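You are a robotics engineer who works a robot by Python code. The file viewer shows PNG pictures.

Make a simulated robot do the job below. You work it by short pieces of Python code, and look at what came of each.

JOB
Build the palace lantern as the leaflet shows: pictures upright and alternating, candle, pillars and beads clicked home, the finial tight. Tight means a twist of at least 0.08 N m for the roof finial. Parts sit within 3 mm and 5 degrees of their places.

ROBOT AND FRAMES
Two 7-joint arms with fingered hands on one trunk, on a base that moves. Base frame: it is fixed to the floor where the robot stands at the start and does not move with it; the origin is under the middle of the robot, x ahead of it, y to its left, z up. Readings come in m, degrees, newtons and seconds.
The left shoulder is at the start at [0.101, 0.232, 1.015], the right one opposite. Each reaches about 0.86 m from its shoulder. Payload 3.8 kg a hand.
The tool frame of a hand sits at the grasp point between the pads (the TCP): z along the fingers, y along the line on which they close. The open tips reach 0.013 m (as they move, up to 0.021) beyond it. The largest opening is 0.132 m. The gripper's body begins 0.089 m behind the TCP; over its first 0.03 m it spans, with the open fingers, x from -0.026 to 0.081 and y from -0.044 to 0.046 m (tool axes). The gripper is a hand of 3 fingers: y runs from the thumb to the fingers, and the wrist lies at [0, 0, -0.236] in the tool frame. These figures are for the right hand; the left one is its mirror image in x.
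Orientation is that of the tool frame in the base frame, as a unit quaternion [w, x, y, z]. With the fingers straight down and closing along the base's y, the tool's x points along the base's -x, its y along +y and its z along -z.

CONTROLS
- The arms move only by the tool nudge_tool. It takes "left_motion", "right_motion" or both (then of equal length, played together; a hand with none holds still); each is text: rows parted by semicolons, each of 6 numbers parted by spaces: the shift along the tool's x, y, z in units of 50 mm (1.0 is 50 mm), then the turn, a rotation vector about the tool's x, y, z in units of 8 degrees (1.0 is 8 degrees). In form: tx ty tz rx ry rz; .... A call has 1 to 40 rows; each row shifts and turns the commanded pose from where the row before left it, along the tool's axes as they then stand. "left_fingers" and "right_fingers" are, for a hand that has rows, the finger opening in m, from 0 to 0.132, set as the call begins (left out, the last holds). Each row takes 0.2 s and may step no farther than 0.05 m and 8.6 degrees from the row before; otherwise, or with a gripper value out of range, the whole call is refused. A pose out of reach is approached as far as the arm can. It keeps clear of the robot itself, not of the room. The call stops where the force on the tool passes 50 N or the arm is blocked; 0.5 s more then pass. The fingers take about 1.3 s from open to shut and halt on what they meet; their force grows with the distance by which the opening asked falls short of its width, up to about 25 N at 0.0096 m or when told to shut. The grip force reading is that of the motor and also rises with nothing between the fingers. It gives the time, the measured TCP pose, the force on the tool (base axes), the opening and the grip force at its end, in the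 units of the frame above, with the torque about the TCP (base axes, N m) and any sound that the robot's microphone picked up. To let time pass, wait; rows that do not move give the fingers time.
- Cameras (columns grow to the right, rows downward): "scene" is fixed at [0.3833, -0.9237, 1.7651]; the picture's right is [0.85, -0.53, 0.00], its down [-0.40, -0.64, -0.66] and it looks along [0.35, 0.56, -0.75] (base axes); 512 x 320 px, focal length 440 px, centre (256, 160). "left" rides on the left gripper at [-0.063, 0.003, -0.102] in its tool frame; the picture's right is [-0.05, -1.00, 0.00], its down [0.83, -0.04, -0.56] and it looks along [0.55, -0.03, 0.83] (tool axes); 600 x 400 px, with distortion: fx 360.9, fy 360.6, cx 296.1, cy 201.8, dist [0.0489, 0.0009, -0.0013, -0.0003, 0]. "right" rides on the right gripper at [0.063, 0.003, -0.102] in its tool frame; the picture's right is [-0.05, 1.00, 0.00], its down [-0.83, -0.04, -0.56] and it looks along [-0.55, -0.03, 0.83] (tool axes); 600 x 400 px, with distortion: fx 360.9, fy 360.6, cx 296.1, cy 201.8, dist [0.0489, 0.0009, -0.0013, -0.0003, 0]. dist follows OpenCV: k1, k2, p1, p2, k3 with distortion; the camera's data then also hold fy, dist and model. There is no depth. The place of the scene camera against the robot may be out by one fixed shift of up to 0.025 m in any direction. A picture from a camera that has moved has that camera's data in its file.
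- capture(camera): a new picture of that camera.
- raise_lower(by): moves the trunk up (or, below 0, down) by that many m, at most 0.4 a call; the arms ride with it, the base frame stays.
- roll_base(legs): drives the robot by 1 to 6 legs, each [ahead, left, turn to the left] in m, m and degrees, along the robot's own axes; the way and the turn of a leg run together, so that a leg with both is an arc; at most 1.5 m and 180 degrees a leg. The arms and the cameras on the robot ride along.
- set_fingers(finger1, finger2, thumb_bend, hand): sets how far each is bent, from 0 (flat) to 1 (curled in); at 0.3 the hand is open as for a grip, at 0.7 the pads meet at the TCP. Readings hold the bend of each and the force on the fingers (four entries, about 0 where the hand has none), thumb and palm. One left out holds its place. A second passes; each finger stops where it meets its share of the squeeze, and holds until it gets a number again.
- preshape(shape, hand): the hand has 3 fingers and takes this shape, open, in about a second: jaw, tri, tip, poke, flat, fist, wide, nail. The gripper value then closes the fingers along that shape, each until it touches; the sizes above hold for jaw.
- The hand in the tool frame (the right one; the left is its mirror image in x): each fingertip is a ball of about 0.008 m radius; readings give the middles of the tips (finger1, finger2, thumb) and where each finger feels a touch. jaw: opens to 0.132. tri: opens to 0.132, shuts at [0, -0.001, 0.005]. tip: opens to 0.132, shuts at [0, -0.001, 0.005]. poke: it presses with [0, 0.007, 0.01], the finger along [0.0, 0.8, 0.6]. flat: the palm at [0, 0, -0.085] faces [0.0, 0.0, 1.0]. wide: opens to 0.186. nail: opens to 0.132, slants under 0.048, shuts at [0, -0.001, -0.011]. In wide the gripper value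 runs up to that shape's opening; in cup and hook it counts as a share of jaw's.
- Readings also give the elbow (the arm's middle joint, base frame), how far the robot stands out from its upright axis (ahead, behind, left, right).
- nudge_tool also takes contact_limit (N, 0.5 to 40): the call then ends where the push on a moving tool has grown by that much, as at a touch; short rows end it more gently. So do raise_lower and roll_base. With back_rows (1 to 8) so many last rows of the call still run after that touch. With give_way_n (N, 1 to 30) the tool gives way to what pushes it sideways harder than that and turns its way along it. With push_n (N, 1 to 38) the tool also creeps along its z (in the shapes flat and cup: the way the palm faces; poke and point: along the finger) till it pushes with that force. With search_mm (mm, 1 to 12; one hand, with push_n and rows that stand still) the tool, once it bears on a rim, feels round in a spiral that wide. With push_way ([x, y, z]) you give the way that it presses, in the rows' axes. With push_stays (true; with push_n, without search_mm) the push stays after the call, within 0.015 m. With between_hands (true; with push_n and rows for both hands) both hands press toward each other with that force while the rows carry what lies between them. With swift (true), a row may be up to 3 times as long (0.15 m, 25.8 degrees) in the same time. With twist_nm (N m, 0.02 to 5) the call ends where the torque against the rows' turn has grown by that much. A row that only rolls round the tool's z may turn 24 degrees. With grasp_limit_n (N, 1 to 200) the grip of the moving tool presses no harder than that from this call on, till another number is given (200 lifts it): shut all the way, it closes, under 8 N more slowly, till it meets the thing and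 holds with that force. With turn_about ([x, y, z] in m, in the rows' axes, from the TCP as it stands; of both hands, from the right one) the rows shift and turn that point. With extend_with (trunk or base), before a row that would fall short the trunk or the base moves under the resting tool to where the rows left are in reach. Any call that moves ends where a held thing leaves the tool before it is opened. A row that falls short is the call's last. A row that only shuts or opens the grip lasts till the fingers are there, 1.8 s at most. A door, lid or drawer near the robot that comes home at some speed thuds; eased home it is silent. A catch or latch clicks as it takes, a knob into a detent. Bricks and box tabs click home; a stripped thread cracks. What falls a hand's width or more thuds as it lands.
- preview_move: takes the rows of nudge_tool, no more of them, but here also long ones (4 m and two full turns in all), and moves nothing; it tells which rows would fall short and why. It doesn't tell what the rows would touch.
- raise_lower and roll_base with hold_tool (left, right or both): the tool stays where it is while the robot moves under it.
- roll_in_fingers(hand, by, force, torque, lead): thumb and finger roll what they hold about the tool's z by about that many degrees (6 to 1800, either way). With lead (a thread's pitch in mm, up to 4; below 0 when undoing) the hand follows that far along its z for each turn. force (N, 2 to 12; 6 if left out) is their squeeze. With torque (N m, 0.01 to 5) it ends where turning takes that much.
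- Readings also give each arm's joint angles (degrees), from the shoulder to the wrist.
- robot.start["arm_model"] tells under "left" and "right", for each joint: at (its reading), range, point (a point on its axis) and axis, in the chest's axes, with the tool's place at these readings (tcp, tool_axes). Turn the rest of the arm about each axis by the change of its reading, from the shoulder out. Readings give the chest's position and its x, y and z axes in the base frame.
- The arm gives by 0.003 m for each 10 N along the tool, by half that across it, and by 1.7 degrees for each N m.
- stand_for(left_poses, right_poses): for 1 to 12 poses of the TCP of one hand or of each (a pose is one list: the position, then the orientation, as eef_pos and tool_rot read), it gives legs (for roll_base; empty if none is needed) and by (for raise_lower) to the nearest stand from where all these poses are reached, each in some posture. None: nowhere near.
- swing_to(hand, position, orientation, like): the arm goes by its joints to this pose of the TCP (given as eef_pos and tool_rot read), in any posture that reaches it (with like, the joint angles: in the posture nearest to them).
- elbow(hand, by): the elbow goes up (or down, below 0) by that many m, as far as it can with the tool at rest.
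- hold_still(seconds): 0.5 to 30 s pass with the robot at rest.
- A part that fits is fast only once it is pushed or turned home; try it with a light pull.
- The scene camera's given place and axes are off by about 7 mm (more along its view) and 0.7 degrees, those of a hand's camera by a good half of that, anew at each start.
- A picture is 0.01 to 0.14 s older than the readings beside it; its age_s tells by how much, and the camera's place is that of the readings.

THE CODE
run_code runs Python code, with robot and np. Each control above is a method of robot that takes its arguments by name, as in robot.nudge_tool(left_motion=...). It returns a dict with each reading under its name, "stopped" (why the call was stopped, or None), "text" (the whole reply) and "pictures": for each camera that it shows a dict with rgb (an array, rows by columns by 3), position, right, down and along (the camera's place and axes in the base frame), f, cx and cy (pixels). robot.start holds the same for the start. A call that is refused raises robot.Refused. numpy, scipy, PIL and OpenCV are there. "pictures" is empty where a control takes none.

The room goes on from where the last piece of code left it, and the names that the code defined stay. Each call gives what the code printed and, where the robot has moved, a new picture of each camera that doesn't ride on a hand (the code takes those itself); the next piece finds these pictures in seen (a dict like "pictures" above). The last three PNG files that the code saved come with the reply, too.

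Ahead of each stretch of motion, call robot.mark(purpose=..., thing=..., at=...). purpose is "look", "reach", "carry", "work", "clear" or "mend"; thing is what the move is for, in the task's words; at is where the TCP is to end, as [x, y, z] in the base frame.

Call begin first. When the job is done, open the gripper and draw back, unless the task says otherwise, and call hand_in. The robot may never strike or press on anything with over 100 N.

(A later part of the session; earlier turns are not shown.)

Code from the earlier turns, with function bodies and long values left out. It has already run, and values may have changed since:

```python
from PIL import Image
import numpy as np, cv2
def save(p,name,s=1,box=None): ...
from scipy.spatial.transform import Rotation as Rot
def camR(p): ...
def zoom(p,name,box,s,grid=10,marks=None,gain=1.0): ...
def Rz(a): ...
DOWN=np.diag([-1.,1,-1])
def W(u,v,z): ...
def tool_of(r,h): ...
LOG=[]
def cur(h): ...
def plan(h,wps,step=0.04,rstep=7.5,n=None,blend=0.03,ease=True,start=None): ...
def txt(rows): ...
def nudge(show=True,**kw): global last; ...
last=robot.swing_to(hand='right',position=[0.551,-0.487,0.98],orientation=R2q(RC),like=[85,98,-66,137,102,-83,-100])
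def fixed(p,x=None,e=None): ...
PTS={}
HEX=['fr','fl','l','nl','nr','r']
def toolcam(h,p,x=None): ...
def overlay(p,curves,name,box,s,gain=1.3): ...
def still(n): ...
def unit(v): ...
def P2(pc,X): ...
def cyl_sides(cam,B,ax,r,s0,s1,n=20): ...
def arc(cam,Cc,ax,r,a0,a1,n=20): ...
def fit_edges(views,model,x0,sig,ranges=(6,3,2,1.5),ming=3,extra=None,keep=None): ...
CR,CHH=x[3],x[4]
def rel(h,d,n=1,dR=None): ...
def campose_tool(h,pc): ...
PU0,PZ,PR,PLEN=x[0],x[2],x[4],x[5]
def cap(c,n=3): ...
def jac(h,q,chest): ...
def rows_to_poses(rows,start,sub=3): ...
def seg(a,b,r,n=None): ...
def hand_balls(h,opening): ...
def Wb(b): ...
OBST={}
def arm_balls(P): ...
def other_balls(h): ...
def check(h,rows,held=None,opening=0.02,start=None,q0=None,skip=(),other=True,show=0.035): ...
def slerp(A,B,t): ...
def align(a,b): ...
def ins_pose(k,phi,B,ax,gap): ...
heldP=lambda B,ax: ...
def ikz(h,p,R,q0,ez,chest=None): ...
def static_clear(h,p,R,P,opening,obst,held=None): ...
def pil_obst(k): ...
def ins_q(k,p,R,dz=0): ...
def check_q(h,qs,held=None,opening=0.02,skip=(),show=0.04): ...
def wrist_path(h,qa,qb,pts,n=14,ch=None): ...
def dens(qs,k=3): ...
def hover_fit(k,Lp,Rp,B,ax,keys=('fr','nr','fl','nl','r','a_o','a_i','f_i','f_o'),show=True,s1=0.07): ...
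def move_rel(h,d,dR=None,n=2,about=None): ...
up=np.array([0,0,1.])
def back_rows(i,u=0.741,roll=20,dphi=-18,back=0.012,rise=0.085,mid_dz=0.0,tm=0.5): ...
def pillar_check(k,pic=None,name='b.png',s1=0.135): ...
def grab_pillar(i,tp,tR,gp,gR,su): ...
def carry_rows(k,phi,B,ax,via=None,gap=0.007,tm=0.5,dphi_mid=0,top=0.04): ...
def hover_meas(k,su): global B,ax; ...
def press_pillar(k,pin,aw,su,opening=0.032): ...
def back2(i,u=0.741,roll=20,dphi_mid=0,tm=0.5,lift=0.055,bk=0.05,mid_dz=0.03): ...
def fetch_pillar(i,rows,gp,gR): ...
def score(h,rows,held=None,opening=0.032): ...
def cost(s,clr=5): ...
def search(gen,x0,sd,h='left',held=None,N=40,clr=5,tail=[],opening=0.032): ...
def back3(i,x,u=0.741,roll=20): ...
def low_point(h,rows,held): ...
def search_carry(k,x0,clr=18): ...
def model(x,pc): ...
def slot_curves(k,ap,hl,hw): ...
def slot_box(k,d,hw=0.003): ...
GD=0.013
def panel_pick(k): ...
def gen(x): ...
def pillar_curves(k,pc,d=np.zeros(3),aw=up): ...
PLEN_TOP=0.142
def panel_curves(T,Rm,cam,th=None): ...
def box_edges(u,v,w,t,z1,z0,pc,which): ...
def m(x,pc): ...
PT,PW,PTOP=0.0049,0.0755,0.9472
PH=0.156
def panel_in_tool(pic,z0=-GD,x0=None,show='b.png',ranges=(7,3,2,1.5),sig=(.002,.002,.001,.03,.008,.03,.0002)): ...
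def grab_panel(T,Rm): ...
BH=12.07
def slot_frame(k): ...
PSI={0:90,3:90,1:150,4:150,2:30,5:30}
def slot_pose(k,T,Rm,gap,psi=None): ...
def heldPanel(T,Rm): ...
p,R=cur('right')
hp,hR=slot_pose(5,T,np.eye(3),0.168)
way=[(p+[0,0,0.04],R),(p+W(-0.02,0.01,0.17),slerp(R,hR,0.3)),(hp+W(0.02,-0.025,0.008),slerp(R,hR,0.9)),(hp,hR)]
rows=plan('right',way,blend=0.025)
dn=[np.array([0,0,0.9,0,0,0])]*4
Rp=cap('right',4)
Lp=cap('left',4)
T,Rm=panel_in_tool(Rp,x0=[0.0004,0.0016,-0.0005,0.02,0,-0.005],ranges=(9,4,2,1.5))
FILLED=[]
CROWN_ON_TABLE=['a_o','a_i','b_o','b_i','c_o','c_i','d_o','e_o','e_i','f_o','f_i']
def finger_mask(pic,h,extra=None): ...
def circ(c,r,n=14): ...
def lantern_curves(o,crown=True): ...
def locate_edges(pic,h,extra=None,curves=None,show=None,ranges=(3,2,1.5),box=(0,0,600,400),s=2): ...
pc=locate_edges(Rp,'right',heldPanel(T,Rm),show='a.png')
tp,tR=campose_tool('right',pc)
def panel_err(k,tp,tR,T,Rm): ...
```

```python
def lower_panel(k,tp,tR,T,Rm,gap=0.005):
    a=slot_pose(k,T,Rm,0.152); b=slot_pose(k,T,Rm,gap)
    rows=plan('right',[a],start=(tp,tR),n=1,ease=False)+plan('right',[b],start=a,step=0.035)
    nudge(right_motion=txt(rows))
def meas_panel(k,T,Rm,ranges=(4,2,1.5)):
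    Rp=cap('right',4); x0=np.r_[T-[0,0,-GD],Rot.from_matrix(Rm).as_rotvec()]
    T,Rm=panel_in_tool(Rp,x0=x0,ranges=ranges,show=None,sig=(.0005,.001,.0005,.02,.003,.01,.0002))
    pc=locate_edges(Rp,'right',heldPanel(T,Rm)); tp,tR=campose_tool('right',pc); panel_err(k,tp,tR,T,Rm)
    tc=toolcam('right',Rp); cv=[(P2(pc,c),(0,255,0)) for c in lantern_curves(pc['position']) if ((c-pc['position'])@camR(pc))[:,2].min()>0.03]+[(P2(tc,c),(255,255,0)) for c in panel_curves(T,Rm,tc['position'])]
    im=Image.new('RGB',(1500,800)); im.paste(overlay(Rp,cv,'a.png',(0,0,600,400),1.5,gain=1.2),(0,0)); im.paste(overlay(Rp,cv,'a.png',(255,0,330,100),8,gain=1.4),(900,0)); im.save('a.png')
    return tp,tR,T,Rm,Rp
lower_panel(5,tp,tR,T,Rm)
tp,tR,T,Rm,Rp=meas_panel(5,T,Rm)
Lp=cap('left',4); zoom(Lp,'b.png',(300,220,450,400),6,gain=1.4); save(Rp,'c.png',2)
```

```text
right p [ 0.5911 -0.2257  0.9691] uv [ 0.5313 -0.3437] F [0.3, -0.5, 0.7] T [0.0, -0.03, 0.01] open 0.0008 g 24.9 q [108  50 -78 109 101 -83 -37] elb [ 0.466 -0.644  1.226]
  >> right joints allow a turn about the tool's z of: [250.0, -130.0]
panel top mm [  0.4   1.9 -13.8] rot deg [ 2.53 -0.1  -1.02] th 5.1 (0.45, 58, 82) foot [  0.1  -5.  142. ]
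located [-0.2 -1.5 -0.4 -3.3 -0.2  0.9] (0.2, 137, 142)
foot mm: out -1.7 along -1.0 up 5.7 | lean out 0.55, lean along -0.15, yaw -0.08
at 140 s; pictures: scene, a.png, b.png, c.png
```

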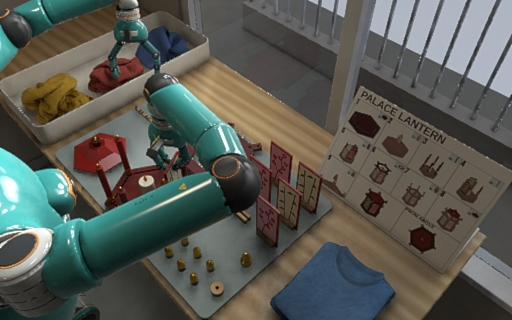

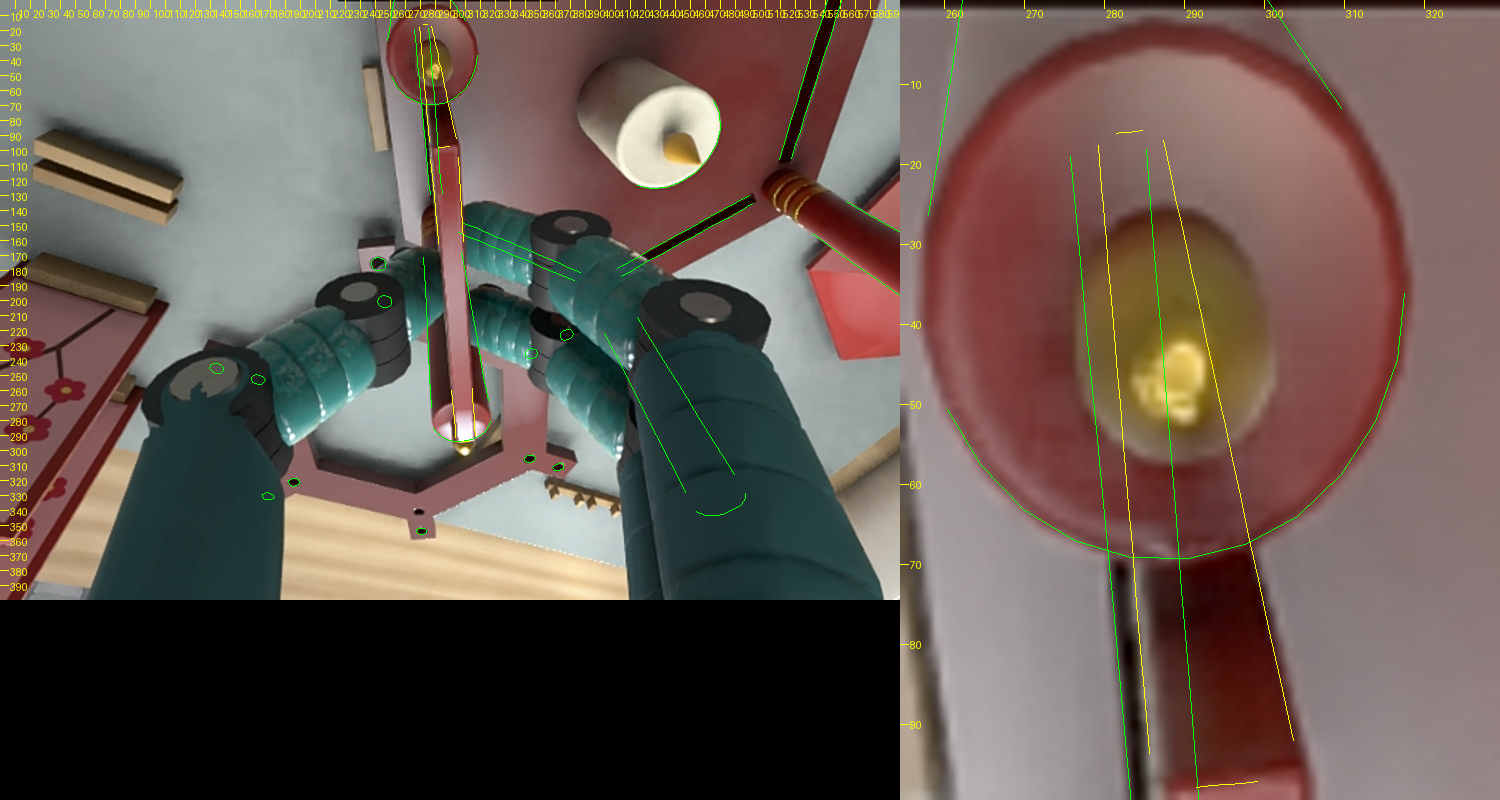

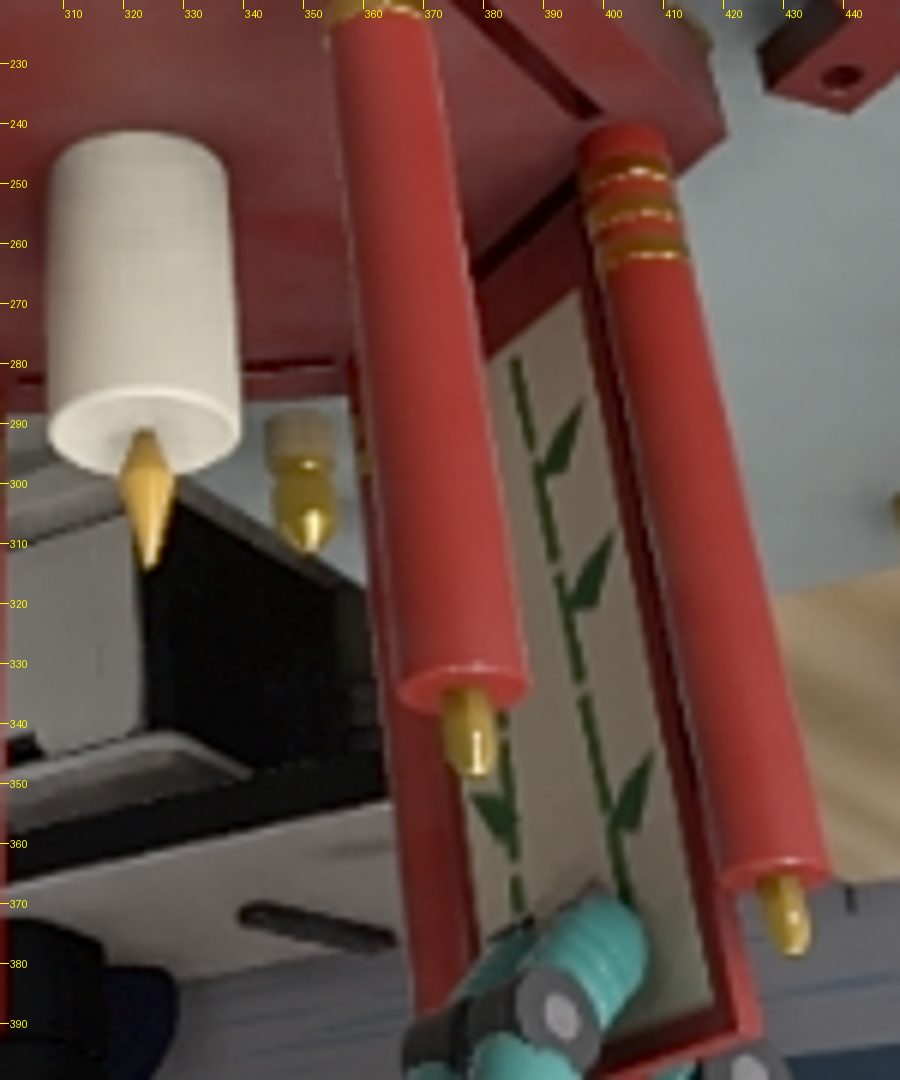

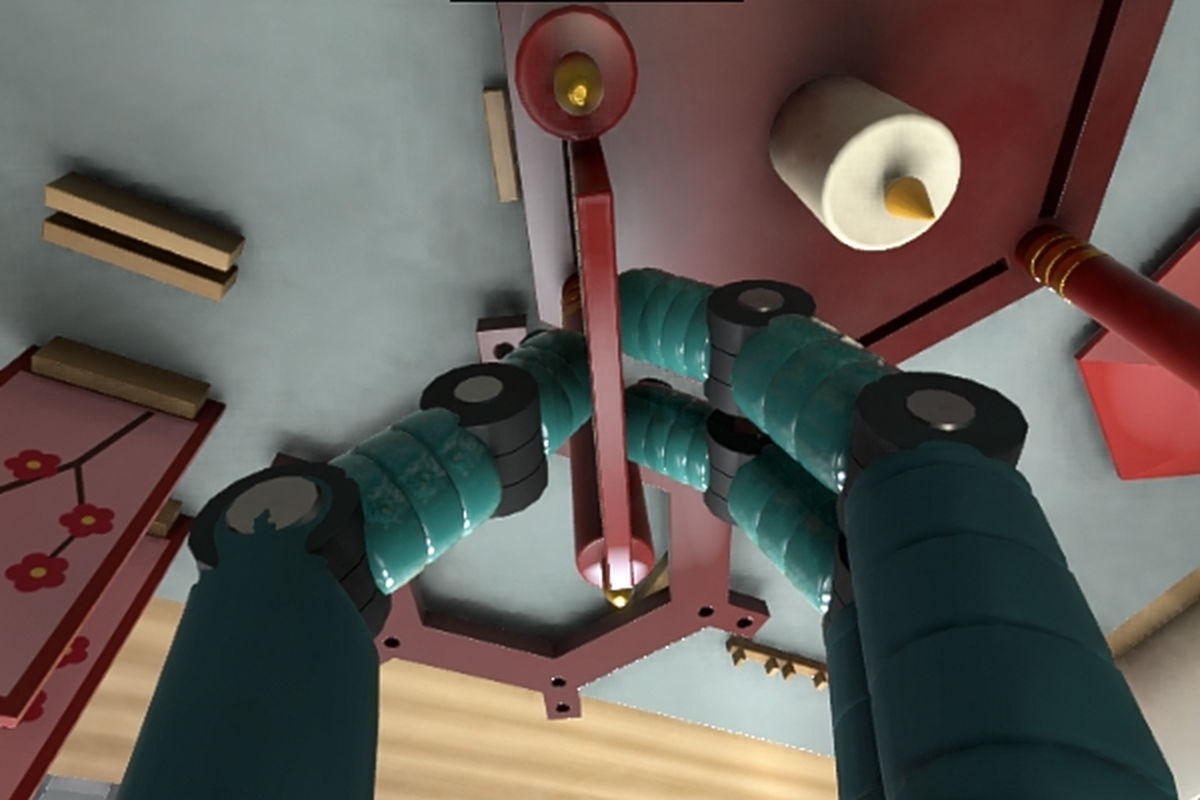

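```python
def panel_curves_low(T,Rm,cam):
    a,n,d=Rm.T; L=lambda A,B,k:np.linspace(A,B,k); o=[]
    for s in (1,-1):
        e=T+n*s*PT/2; o+=[L(e+a*(PW/2-0.002),e+a*0.019,8),L(e-a*0.02,e-a*(PW/2-0.004),8)]
    e=T+n*PT/2; o+=[L(e+a*PW/2+d*0.003,e+a*PW/2+d*0.028,8)]
    e=T-n*PT/2+d*PH; o+=[L(e+a*0.005,e-a*0.034,20)]
    o+=[L(T+a*PW/2-n*0.001,T+a*PW/2+n*0.001,5)]
    return o
def meas_panel(k,T,Rm,Rp=None):
    Rp=Rp or cap('right',6); tc=toolcam('right',Rp); x0=np.r_[T,Rot.from_matrix(Rm).as_rotvec()]
    un=lambda x:(x[:3],Rot.from_rotvec(x[3:6]).as_matrix())
    x,sd,q=fit_edges([tc],lambda x,pc:panel_curves_low(*un(x),pc['position']),x0,(.0003,.0005,.0003,.006,.002,.004),ranges=(1.5,1.2,1.0),ming=2.5)
    T,Rm=un(x); print('in hand',(T*1000).round(1),np.degrees(x[3:]).round(2),q)
    pc=locate_edges(Rp,'right',heldPanel(T,Rm)); tp,tR=campose_tool('right',pc); panel_err(k,tp,tR,T,Rm)
    cv=[(P2(pc,c),(0,255,0)) for c in slot_curves(k,0.0866,0.0386,0.003)[:2]]+[(P2(tc,c),(255,255,0)) for c in panel_curves_low(T,Rm,tc['position'])]
    im=Image.new('RGB',(1500,900)); im.paste(Image.fromarray(Rp['rgb']),(0,0)); im.paste(overlay(Rp,cv,'a.png',(270,55,315,145),10,gain=1.4),(600,0)); im.paste(overlay(Rp,[],'a.png',(270,55,315,145),10,gain=1.4),(1050,0)); im.paste(Image.fromarray(cap('left')['rgb']),(0,400)); im.save('a.png')
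    return tp,tR,T,Rm
T,Rm=np.array([0.0003,0.0022,-0.0136]),Rot.from_rotvec([2.82,-0.03,-0.97],degrees=True).as_matrix()
tp,tR,T,Rm=meas_panel(5,T,Rm)
```

```text
in hand [  0.4   2.  -13.6] [ 2.77 -0.02 -0.72] (0.14, 52, 65)
located [-0.2 -1.5 -0.4 -3.3 -0.2  0.9] (0.19, 137, 142)
foot mm: out -1.1 along -1.3 up 5.5 | lean out 0.31, lean along -0.06, yaw -0.38
at 140 s; pictures: a.png
```

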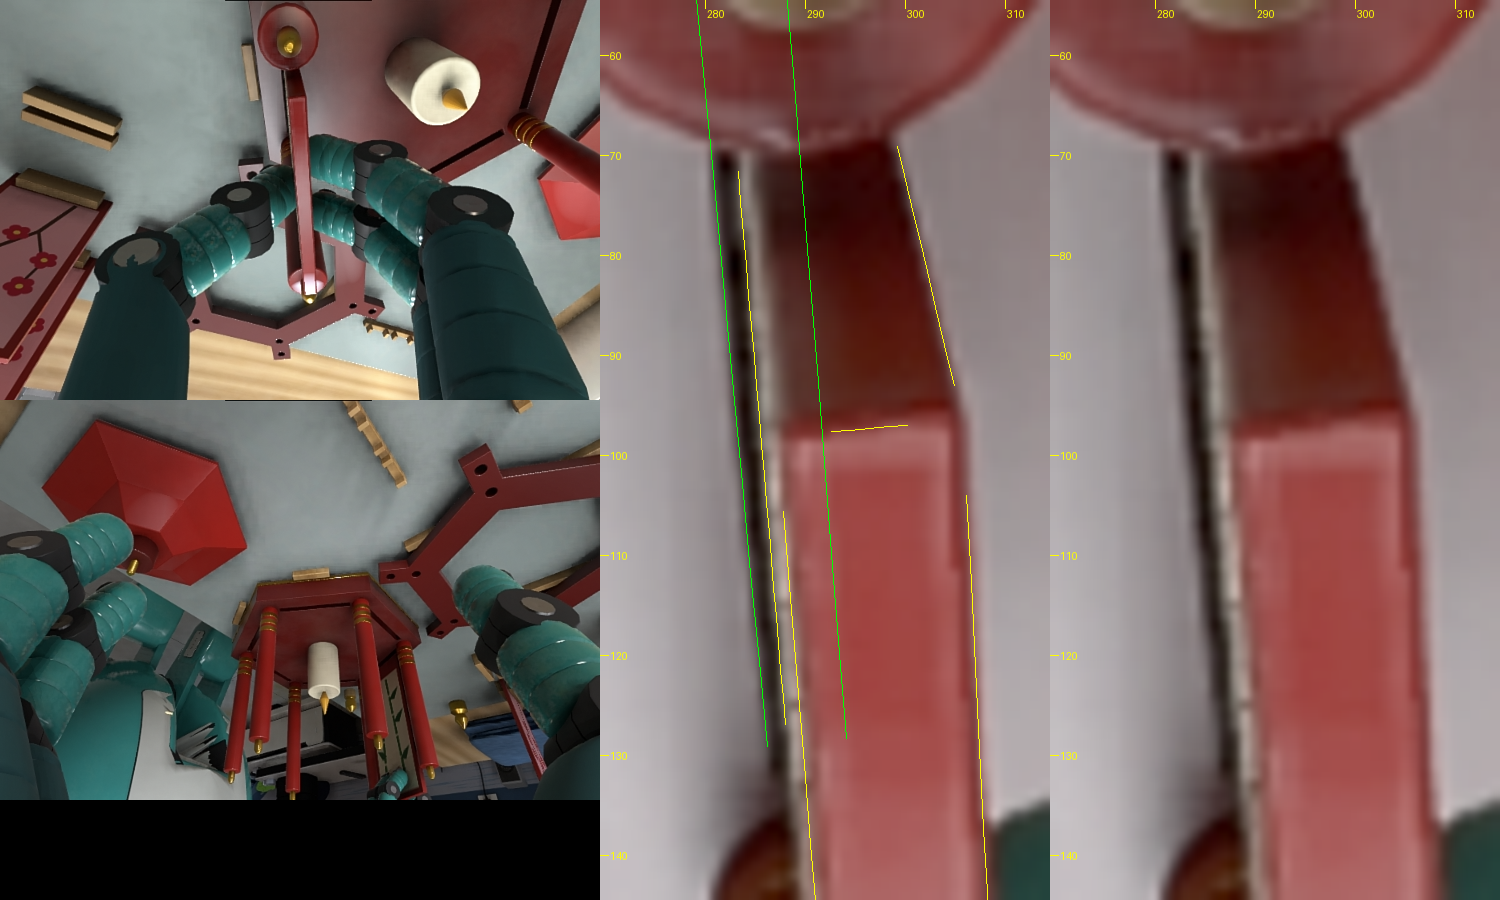

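```python
def trim_panel(k,tp,tR,T,Rm,gap=0.002):
    b=slot_pose(k,T,Rm,gap)
    nudge(right_motion=txt(plan('right',[b],start=(tp,tR),n=1,ease=False)),show=False)
trim_panel(5,tp,tR,T,Rm)
tp,tR,T,Rm=meas_panel(5,T,Rm)
```

```text
in hand [  0.4   1.9 -13.6] [ 2.29 -0.03 -0.69] (0.34, 59, 65)
located [ 0.3 -1.   0.3 -0.2 -1.5  2.5] (0.19, 130, 140)
foot mm: out 0.2 along 1.2 up 2.1 | lean out 0.31, lean along -0.21, yaw 0.09
at 140 s; pictures: scene, a.png
```

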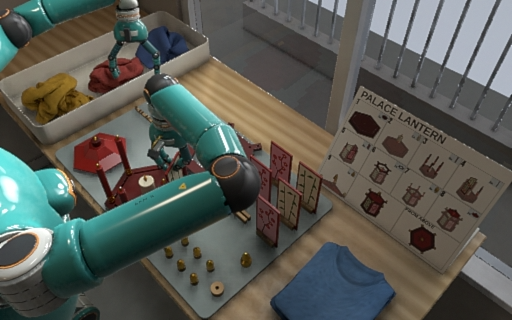

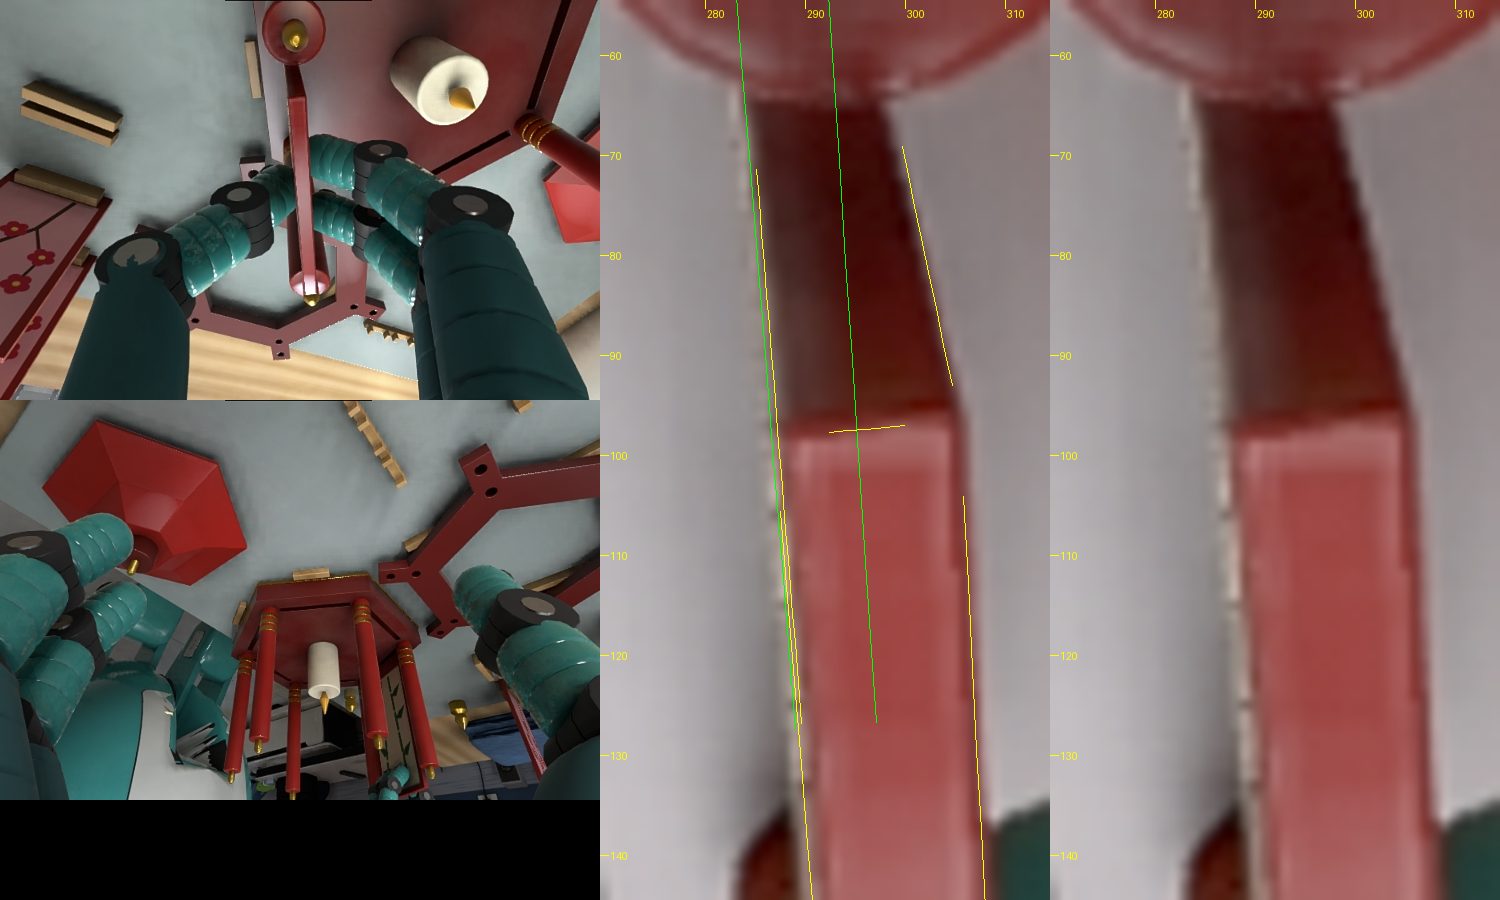

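```python
def parse(s): return [np.array([float(x) for x in r.split()]) for r in s.split(';')]
for h in ('right','left'):
    cmd=None; print(h)
    for i,(kw,r) in enumerate(LOG):
        if h+'_motion' not in kw: continue
        if cmd is not None: cmd=rows_to_poses(parse(kw[h+'_motion']),cmd,1)[-1]
        mp,mR=tool_of(r,h)
        if cmd is None or r['stopped'] or 'push_n' in kw: cmd=(mp,mR); print(i,'reset'); continue
        if h=='right' or i>len(LOG)-22: print(i,len(parse(kw[h+'_motion'])),((mp-cmd[0])*1000).round(1),Rot.from_matrix(mR@cmd[1].T).as_rotvec(degrees=True).round(2))
```

```text
right
0 reset
1 11 [-376.6   73.1 -121.3] [-26.43  28.05  74.88]
2 4 [-374.9   74.9 -121. ] [-26.43  28.05  74.88]
3 14 [-632.5  310.4 -300.8] [-26.63  27.99  75.13]
4 3 [-642.   308.1 -304.2] [-26.63  27.99  75.13]
5 reset
6 4 [ 0.1  0.  -1.4] [ 0.09  0.08 -0.  ]
7 11 [-1.3  0.7 -0.5] [ 0.02 -0.01 -0.39]
8 11 [ 0.6  1.1 -2.1] [ 0.01 -0.02 -0.38]
9 6 [ 0.5  1.4 -2.3] [ 0.01 -0.02 -0.38]
10 reset
11 1 [-0.3 -0.6  0.5] [-0.34  0.13 -0.  ]
12 11 [ 2.9 -1.7 -5. ] [-0.41  0.04  0.18]
53 21 [ 2.5  0.9 -7.8] [-0.66  0.09  0.36]
54 4 [ 0.6 -1.1 -8. ] [-0.66  0.09 -0.05]
55 1 [ 0.7 -1.2 -7.6] [-0.57  0.02 -0.05]
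56 12 [ 3.6  1.3 -8.8] [-0.72  0.08  0.19]
57 7 [ 2.1  0.2 -8.3] [-0.38  0.17 -0.09]
58 1 [ 3.4 -1.8 -7.7] [-0.45 -0.06  0.14]
left
1 reset
16 reset
23 reset
30 reset
37 reset
38 1 [-0.8 -1.3 -1.1] [-0.    0.26  0.1 ]
39 19 [-0.6 -3.7 -2.1] [0.05 0.13 0.09]
40 4 [ 0.2  0.7 -2. ] [ 0.04  0.5  -0.05]
41 1 [ 0.2  0.4 -1.7] [ 0.04  0.5  -0.05]
42 20 [-0.3  0.1 -0.9] [0.07 0.25 0.2 ]
43 2 [ 1.6 -0.8  0.5] [0.14 0.03 0.02]
44 reset
45 1 [ 0.  -0.7 -0.3] [ 0.11  0.02 -0.11]
46 23 [ 0.3 -2.5  0.1] [ 0.02  0.13 -0.21]
47 4 [ 1.4 -2.7 -0.6] [-0.02  0.16 -0.33]
48 1 [ 1.1 -2.5 -1. ] [-0.02  0.16 -0.33]
49 18 [-0.1  0.8 -0.6] [-0.31  0.28  0.03]
50 2 [-1.6 -1.  -0.7] [-0.41  0.16 -0.23]
51 reset
52 1 [ 1.5 -1.  -0.7] [ 0.14  0.12 -0.07]
53 21 [-0.  -1.5 -0.3] [-0.25  0.23 -0.04]
at 140 s; pictures: none, as the robot has not moved
```

```python
T,Rm=np.array([0.0004,0.002,-0.0136]),Rot.from_rotvec([2.77,-0.02,-0.75],degrees=True).as_matrix()
panel_err(5,tp,tR,T,Rm)
c,n=slot_frame(5); t=np.cross(up,n); f=tp+tR@(T+Rm[:,2]*PH); d=c-f; d[2]=0
z0=cur('right')[0][2]
nudge(right_motion=txt(rel('right',d*0.75,1)+rel('right',[0,0,-0.022],6)),contact_limit=2.5)
print((cur('right')[0][2]-z0)*1000)
Rp=cap('right',4); save(Rp,'b.png',2)
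tp,tR,T2,Rm2=meas_panel(5,T,Rm)
```

```text
foot mm: out 1.3 along 1.1 up 2.2 | lean out -0.17, lean along -0.20, yaw 0.15
STOPPED stopped in row 7 (right hand): the force on the tool changed by as much as was asked; the commanded pose now lies on the row's line, as far along as the tool got
right p [ 0.59   -0.2277  0.9477] uv [ 0.5298 -0.3454] F [-0.4, -0.4, 0.2] T [0.04, -0.01, -0.02] open 0.001 g 25.3 q [106  49 -80 110  98 -82 -37] elb [ 0.469 -0.644  1.216]
  >> right joints allow a turn about the tool's z of: [210.0, -130.0] | stopped in row 7 (right hand): the force on the tool changed by as much as was asked; the commanded pose now lies on the row's line, as far along as the tool got
-18.600000000000062
in hand [  0.1   1.8 -13.6] [ 2.69 -0.01 -1.09] (0.29, 48, 63)
located [-0.4 -0.2  0.7 -2.7  0.8  1. ] (0.2, 128, 135)
foot mm: out -0.0 along -0.4 up -17.2 | lean out -0.05, lean along -0.19, yaw 0.47
at 142 s; pictures: scene, b.png, a.png
```

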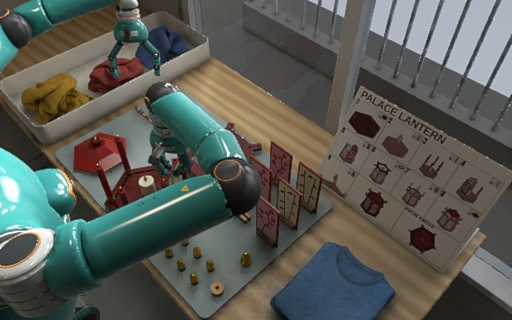

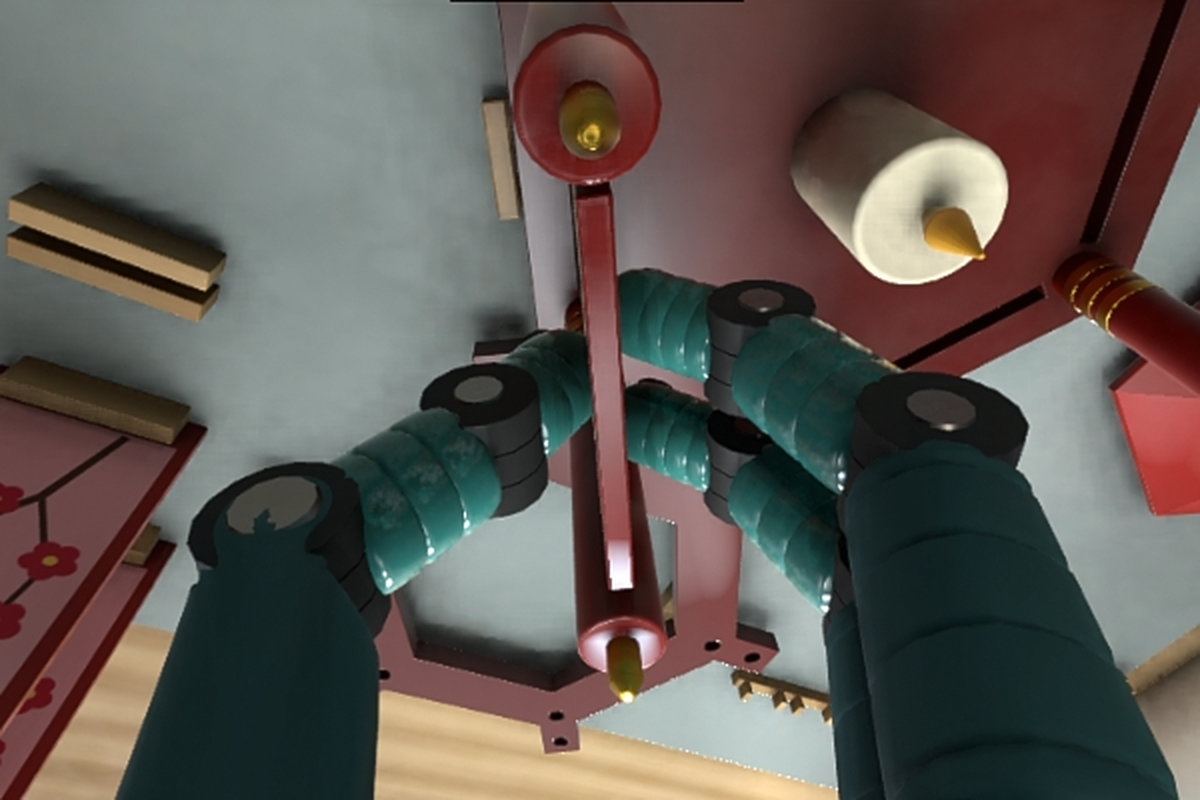

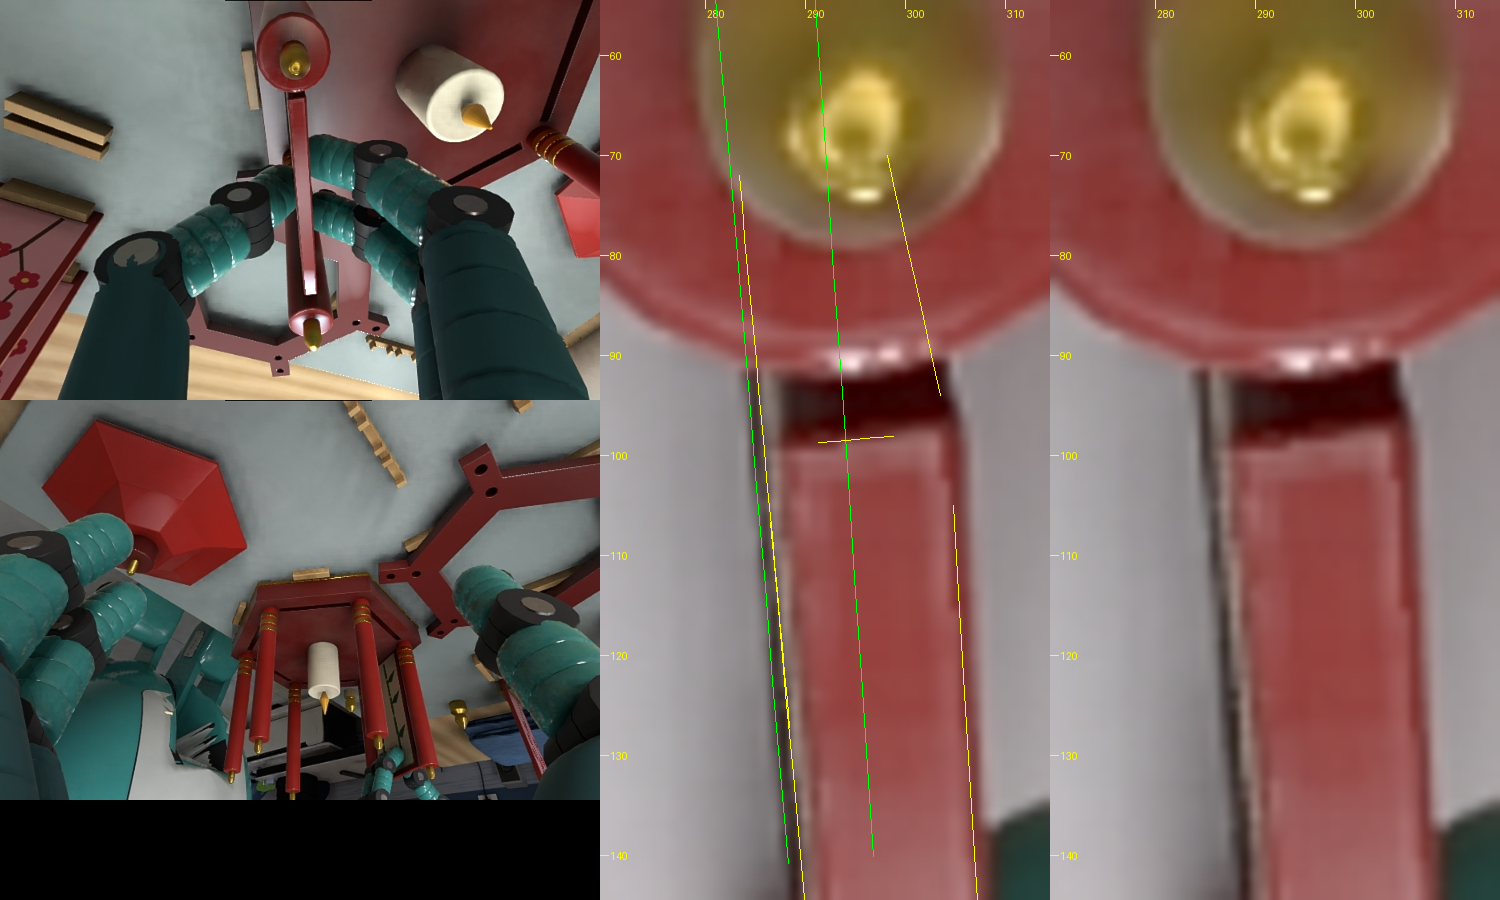

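```python
robot.mark(purpose='clear',thing='bamboo picture',at=cur('right')[0].tolist())
nudge(right_motion=still(1),right_fingers=0.028)
def standing_panel(k,Rp=None,name='a.png',psi=None):
    Rp=Rp or cap('right',4); pc=locate_edges(Rp,'right'); c,n=slot_frame(k); Rw=Rz(BH+(PSI[k] if psi is None else psi))@DOWN
    def un(x):
        Rr=Rot.from_rotvec(np.cross(up,n)*x[0]).as_matrix()@Rot.from_rotvec(up*x[3]).as_matrix()@Rw
        return c-up*0.0172-Rr[:,2]*PH+Rw[:,0]*x[1]+up*x[2],Rr
    def m(x,pc):
        T,Rr=un(x); a,nn,d=Rr.T; L=np.linspace; o=[]
        for s in (1,-1):
            e=T+nn*s*PT/2; o+=[L(e+a*(PW/2-0.003),e-a*(PW/2-0.003),24)]
        return o+[L(T+a*PW/2-nn*0.001,T+a*PW/2+nn*0.001,5),L(T-a*PW/2-nn*0.001,T-a*PW/2+nn*0.001,5)]
    res=[fit_edges([pc],m,[a,0,0,0],[.03,.001,.001,.006],ranges=(5,3,1.5)) for a in np.radians([0,-1.5,1.5,-3,3,-4.5,4.5])]
    x,sd,q=max(res,key=lambda r:r[2][1]-r[2][0]); print('panel',k,'lean out deg %.2f along %.1f dz %.1f yaw %.2f'%(np.degrees(x[0]),x[1]*1000,x[2]*1000,np.degrees(x[3])),q)
    overlay(Rp,[(P2(pc,cc),(0,255,0)) for cc in m(x,pc)],name,(100,0,500,400),2.2)
    return x
standing_panel(5)
```

```text
right p [ 0.59   -0.2277  0.9476] uv [ 0.5298 -0.3454] F [0.8, -0.3, 0.3] T [0.01, 0.01, 0.03] open 0.0277 g 0.0 q [106  49 -80 110  98 -82 -37] elb [ 0.469 -0.644  1.216]
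  >> right joints allow a turn about the tool's z of: [210.0, -130.0]
located [-0.4 -0.3  0.6 -2.9  0.8  1.3] (0.21, 188, 195)
panel 5 lean out deg -0.02 along 0.5 dz -0.2 yaw 0.04 (0.29, 48, 58)
at 144 s; pictures: scene, a.png
```

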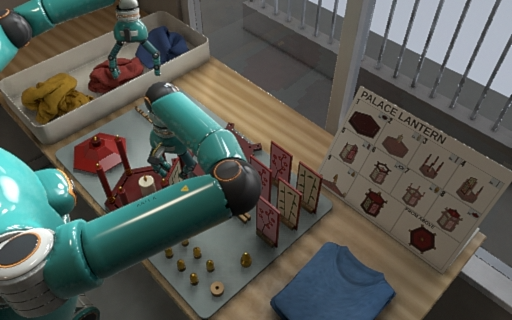

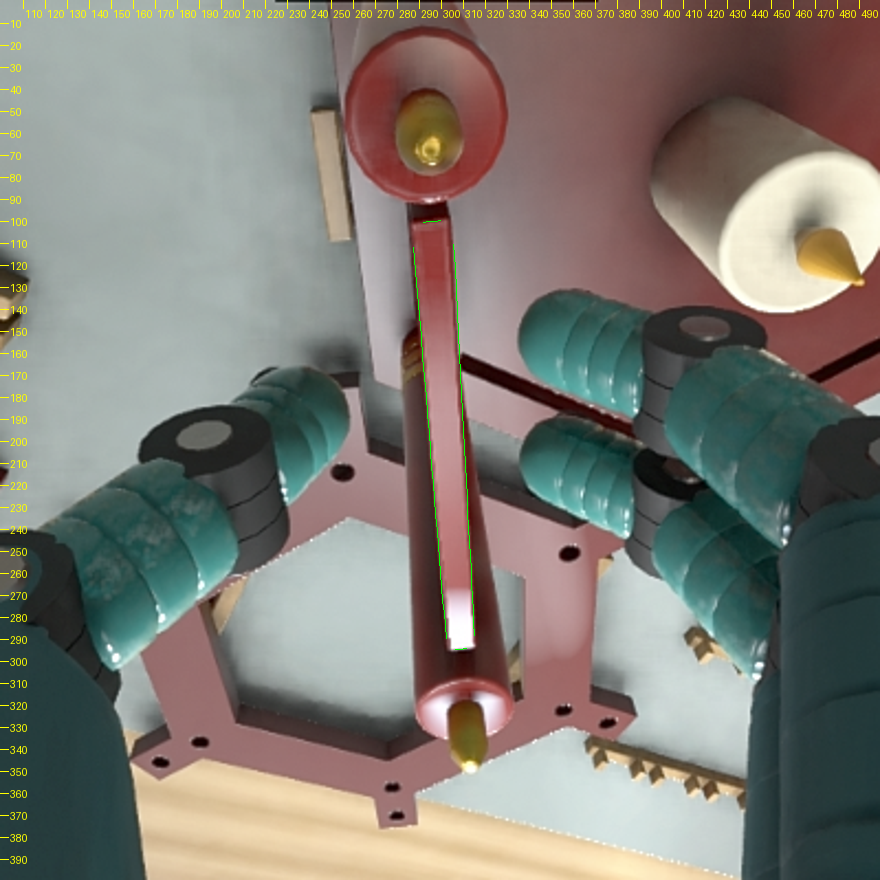

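```python
def slot_obst(k):
    c,n=slot_frame(k); t=np.cross(up,n); return np.concatenate([seg(c-t*0.0353+up*z,c+t*0.0353+up*z,0.0025) for z in np.linspace(0.0025,0.1365,11)])
FILLED.append(5); OBST['S5']=slot_obst(5)
def fetch_panel(key,zc=1.005):
    p,R=cur('right'); gp,gR=panel_pick(key); gp=gp-gR[:,1]*0.001
    a=np.array([p[0],p[1],zc-0.008]); b=np.array([gp[0],gp[1],0.978]); d=unit(np.r_[(b-a)[:2],0])
    way=[(a,R),(a+d*0.05+up*0.012,slerp(R,gR,0.15)),(b-d*0.04+up*0.015,slerp(R,gR,0.92)),(b,gR),(gp,gR)]
    rows=plan('right',way,blend=0.015); check('right',rows,opening=0.028,show=0.02)
    pv=robot.preview_move(right_motion=txt(rows))['text'].split('\n')[0]; assert pv.startswith('every'),pv
    assert score('right',rows,opening=0.028)['clr']>=5
    robot.mark(purpose='reach',thing=('bamboo' if key in('00','11','21') else 'plum blossom')+' picture',at=gp.tolist())
    r=nudge(right_motion=txt(rows)); assert not r['stopped']
    T,Rm=panel_in_tool(cap('right'),x0=[0,0.001,0,0,0,0],show=None,ranges=(9,4,2,1.5))
    assert abs(T[1])<0.005 and abs(T[0])<0.005
    dy=(T[1]-0.001)*0.8
    if abs(dy)>0.001: nudge(right_motion='0 %.4f 0 0 0 0; '%(dy/0.05)+still(5),right_fingers=0.0)
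    else: nudge(right_motion=still(1),right_fingers=0.0)
    print(last['right_finger forces']); del OBST['panel'+key]
    return panel_in_tool(cap('right'))
T,Rm=fetch_panel('11')
RM0=Rot.from_rotvec([2.7,0,-0.85],degrees=True).as_matrix(); T0=np.array([0.0003,0.002,-0.0136])
def carry_panel_rows(k,first=None,psi=None):
    p,R=cur('right'); hp,hR=slot_pose(k,np.array([T[0],0.002,T[2]]),RM0,0.168,psi); d=unit(np.r_[(hp-p)[:2],0])
    w2=first if first is not None else p+up*0.17
    way=[(p+[0,0,0.04],R),(w2,R),(np.r_[(w2+d*0.05)[:2],hp[2]+0.004],slerp(R,hR,0.2)),(hp-d*0.03+up*0.006,slerp(R,hR,0.92)),(hp,hR)]
    rows=plan('right',way,blend=0.022); dn=[np.array([0,-0.043,0.92,0,0,0])]*4
    check('right',rows,heldPanel(T,slerp(np.eye(3),RM0,0.7)),opening=0.005,show=0.025); print(robot.preview_move(right_motion=txt(rows+dn))['text'].split('\n')[0])
    return rows
rows=carry_panel_rows(3,first=cur('right')[0]+W(-0.02,0,0.175))
```

```text
12 rows; clear mm: {'hand-panel11': (10, 11), 'hand-S5': (9, 1)} | q [  96.   59.  -76.   70.   96.  -87. -148.] elb [ 0.442 -0.706  1.186] ikerr 0.0
right p [ 0.8147 -0.4129  0.9341] uv [ 0.7111 -0.5733] F [-0.3, -0.4, -0.4] T [0.0, 0.01, 0.04] open 0.0278 g 0.1 q [  96   58  -75   69   95  -87 -148] elb [ 0.444 -0.7    1.182]
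  >> right joints allow a turn about the tool's z of: [320.0, -20.0]
panel top mm [  0.9   2.2 -16.6] rot deg [ 0.06 -0.24 -0.7 ] th 0.0 (0.32, 62, 81) foot [  0.3   2.1 139.4]
right p [ 0.8145 -0.4133  0.9343] uv [ 0.7108 -0.5736] F [-1.2, -0.5, 0.0] T [-0.03, -0.01, 0.0] open 0.002 g 22.2 q [  96   58  -75   69   95  -87 -148] elb [ 0.442 -0.704  1.181]
  >> right joints allow a turn about the tool's z of: [320.0, -20.0]
[1.5, 1.3, 0.0, 0.0, 2.5, 0.0]
panel top mm [ -0.9  -1.  -13.7] rot deg [-2.01  0.29 -0.14] th 5.2 (0.29, 77, 83) foot [ -0.1   4.5 142.2]
17 rows; clear mm: {'held-panel10': (24, 3), 'held-Pr': (18, 13), 'held-Pnr': (17, 17), 'held-Pnl': (18, 17), 'held-table': (5, 1)} | q [128.  40. -65. 110. 123. -95. -76.] elb [ 0.453 -0.563  1.325] ikerr 0.0
every row is in reach
at 148 s; pictures: scene, b.png
```

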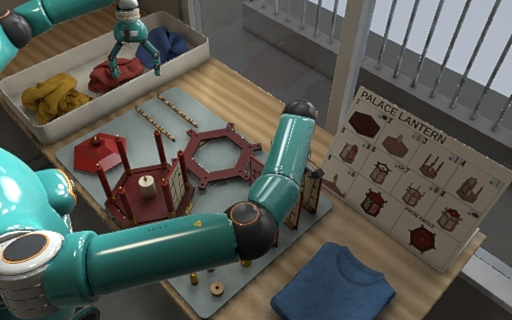

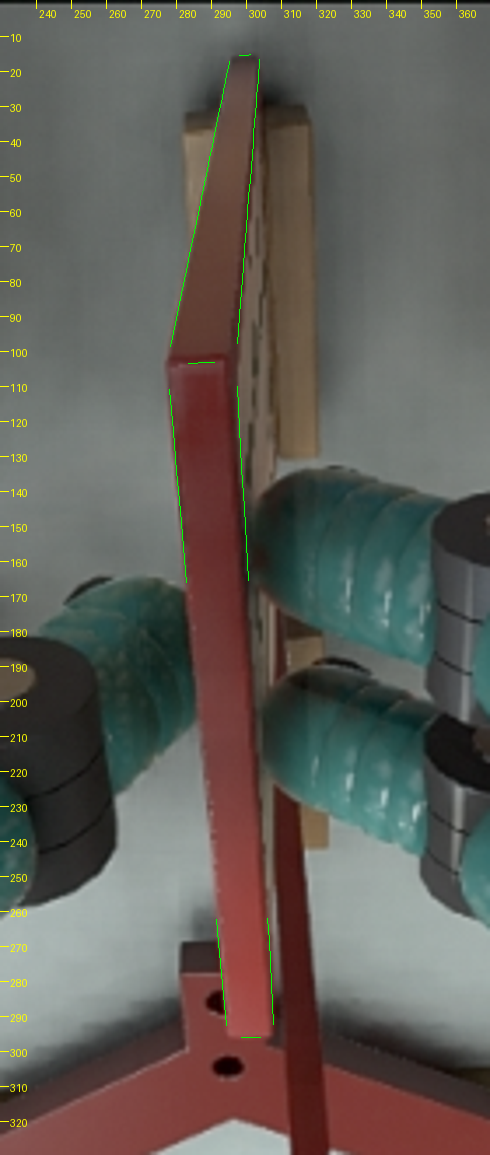

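```python
def panel_in_tool(pic,z0=-GD,starts=((0.001,0),),show='b.png',ranges=(5,3,2,1.5),sig=(.002,.002,.001,.03,.008,.02),xoff=0):
    tc=toolcam('right',pic)
    def un(x): return np.array([x[0],x[1],z0+x[2]]),Rot.from_rotvec(x[3:6]).as_matrix()
    m=lambda x,pc:panel_curves(*un(x),pc['position'])
    res=[fit_edges([tc],m,[xoff,y,0,np.radians(a),0,0],sig,ranges=ranges,ming=2.5) for y,a in starts]
    x,sd,q=max(res,key=lambda r:r[2][1]-10*r[2][0])
    T,Rm=un(x); print('panel top mm',(T*1000).round(1),'rot deg',np.degrees(x[3:6]).round(2),q,'foot',((T+Rm[:,2]*PH)*1000).round(1))
    if show: overlay(pic,[(P2(tc,c),(0,255,0)) for c in m(x,tc)],show,(230,0,370,330),3)
    return T,Rm
def at_top(k):
    Rp=cap('right',4)
    T_,Rm_=panel_in_tool(Rp,starts=[(y,a) for y in (0,0.002) for a in (-1,1,2.7,4.5)],xoff=T[0])
    pc=locate_edges(Rp,'right',heldPanel(T_,Rm_),show='a.png',s=1.5); tp,tR=campose_tool('right',pc); panel_err(k,tp,tR,T_,Rm_)
    return tp,tR,T_,Rm_
robot.mark(purpose='carry',thing='bamboo picture',at=slot_pose(3,T0,RM0,-0.017)[0].tolist())
nudge(right_motion=still(2)+'; '+txt(rows)); print(last['right_finger forces'])
tp,tR,T,Rm=at_top(3)
```

```text
right p [ 0.4464 -0.1811  1.1304] uv [ 0.399 -0.27 ] F [0.1, -0.7, 0.6] T [-0.01, -0.01, 0.01] open 0.0 g 24.9 q [132  41 -70 110 126 -91 -78] elb [ 0.442 -0.566  1.345]
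  >> right joints allow a turn about the tool's z of: [280.0, -100.0]
[12.1, 12.0, 0.0, 0.0, 24.2, 0.0]
panel top mm [ -0.8   1.2 -14.3] rot deg [ 2.   -0.52 -0.6 ] (0.24, 75, 80) foot [ -2.2  -4.2 141.6]
located [-0.4  0.4 -0.7 -1.9  0.6  1.7] (0.12, 220, 227)
foot mm: out 3.2 along -1.6 up 168.1 | lean out -0.63, lean along 0.57, yaw -0.29
at 152 s; pictures: scene, b.png, a.png
```

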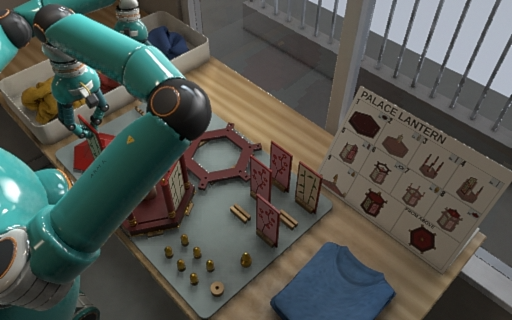

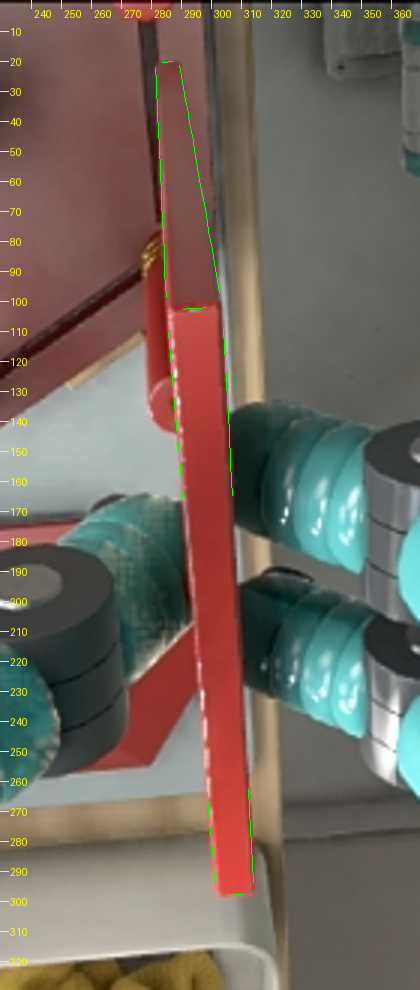

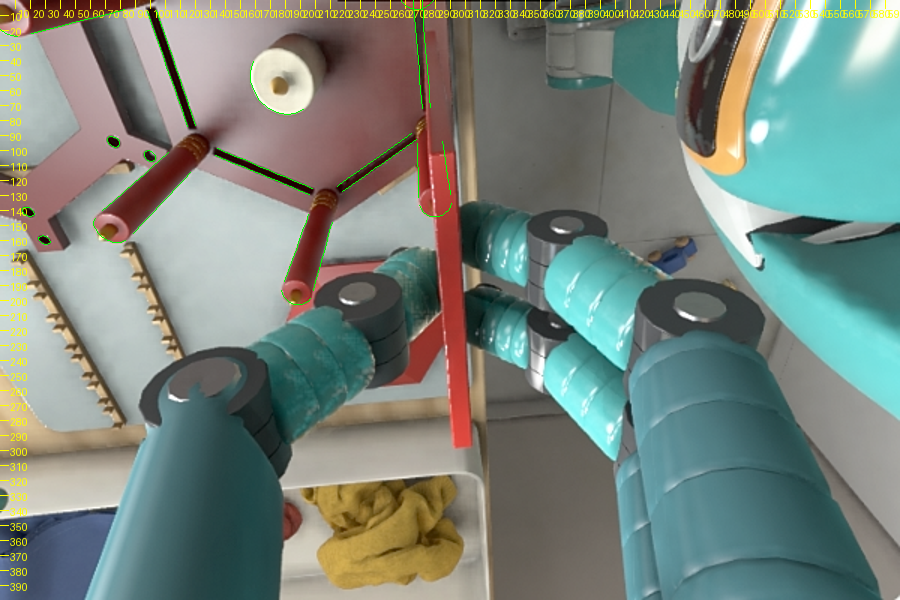

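```python
def meas_panel(k,T,Rm):
    Rp=cap('right',6); tc=toolcam('right',Rp); piv=T+Rm[:,2]*0.018
    def un(x):
        R2=Rot.from_rotvec([x[0],0,x[1]]).as_matrix()@Rm; return piv+[0,x[2],0]-R2[:,2]*0.018,R2
    x,sd,q=fit_edges([tc],lambda x,pc:(lambda c:c[:5])(panel_curves_low(*un(x),pc['position'])),np.zeros(3),(.004,.002,.0001),ranges=(1.5,1.2,1.0),ming=2.5)
    print('in hand change',np.degrees(x[:2]).round(2),round(x[2]*1000,2),q)
    pc=locate_edges(Rp,'right',heldPanel(T,Rm)); tp,tR=campose_tool('right',pc); panel_err(k,tp,tR,T,Rm)
    cv=[(P2(pc,c),(0,255,0)) for c in slot_curves(k,0.0866,0.0386,0.003)[:2]]+[(P2(tc,c),(255,255,0)) for c in panel_curves_low(T,Rm,tc['position'])]
    im=Image.new('RGB',(1500,900)); im.paste(Image.fromarray(Rp['rgb']),(0,0)); im.paste(overlay(Rp,cv,'a.png',(270,55,315,145),10,gain=1.4),(600,0)); im.paste(overlay(Rp,[],'a.png',(270,55,315,145),10,gain=1.4),(1050,0)); im.paste(Image.fromarray(cap('left')['rgb']),(0,400)); im.save('a.png')
    return tp,tR,un(x)
lower_panel(3,tp,tR,T,Rm,gap=0.0035)
tp,tR,alt=meas_panel(3,T,Rm)
```

```text
right p [ 0.4465 -0.1801  0.9661] uv [ 0.3993 -0.269 ] F [0.7, -0.1, -0.8] T [0.0, 0.0, 0.0] open 0.0 g 25.0 q [119  35 -84 121 104 -76 -71] elb [ 0.48  -0.55   1.265]
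  >> right joints allow a turn about the tool's z of: [290.0, -100.0]
in hand change [-0.29  0.06] -0.05 (0.17, 36, 40)
located [ 0.1 -0.9  0.7 -2.5  1.1  0.6] (0.23, 115, 119)
foot mm: out 2.3 along -0.9 up 2.3 | lean out -0.22, lean along 0.28, yaw 0.37
at 154 s; pictures: scene, a.png
```

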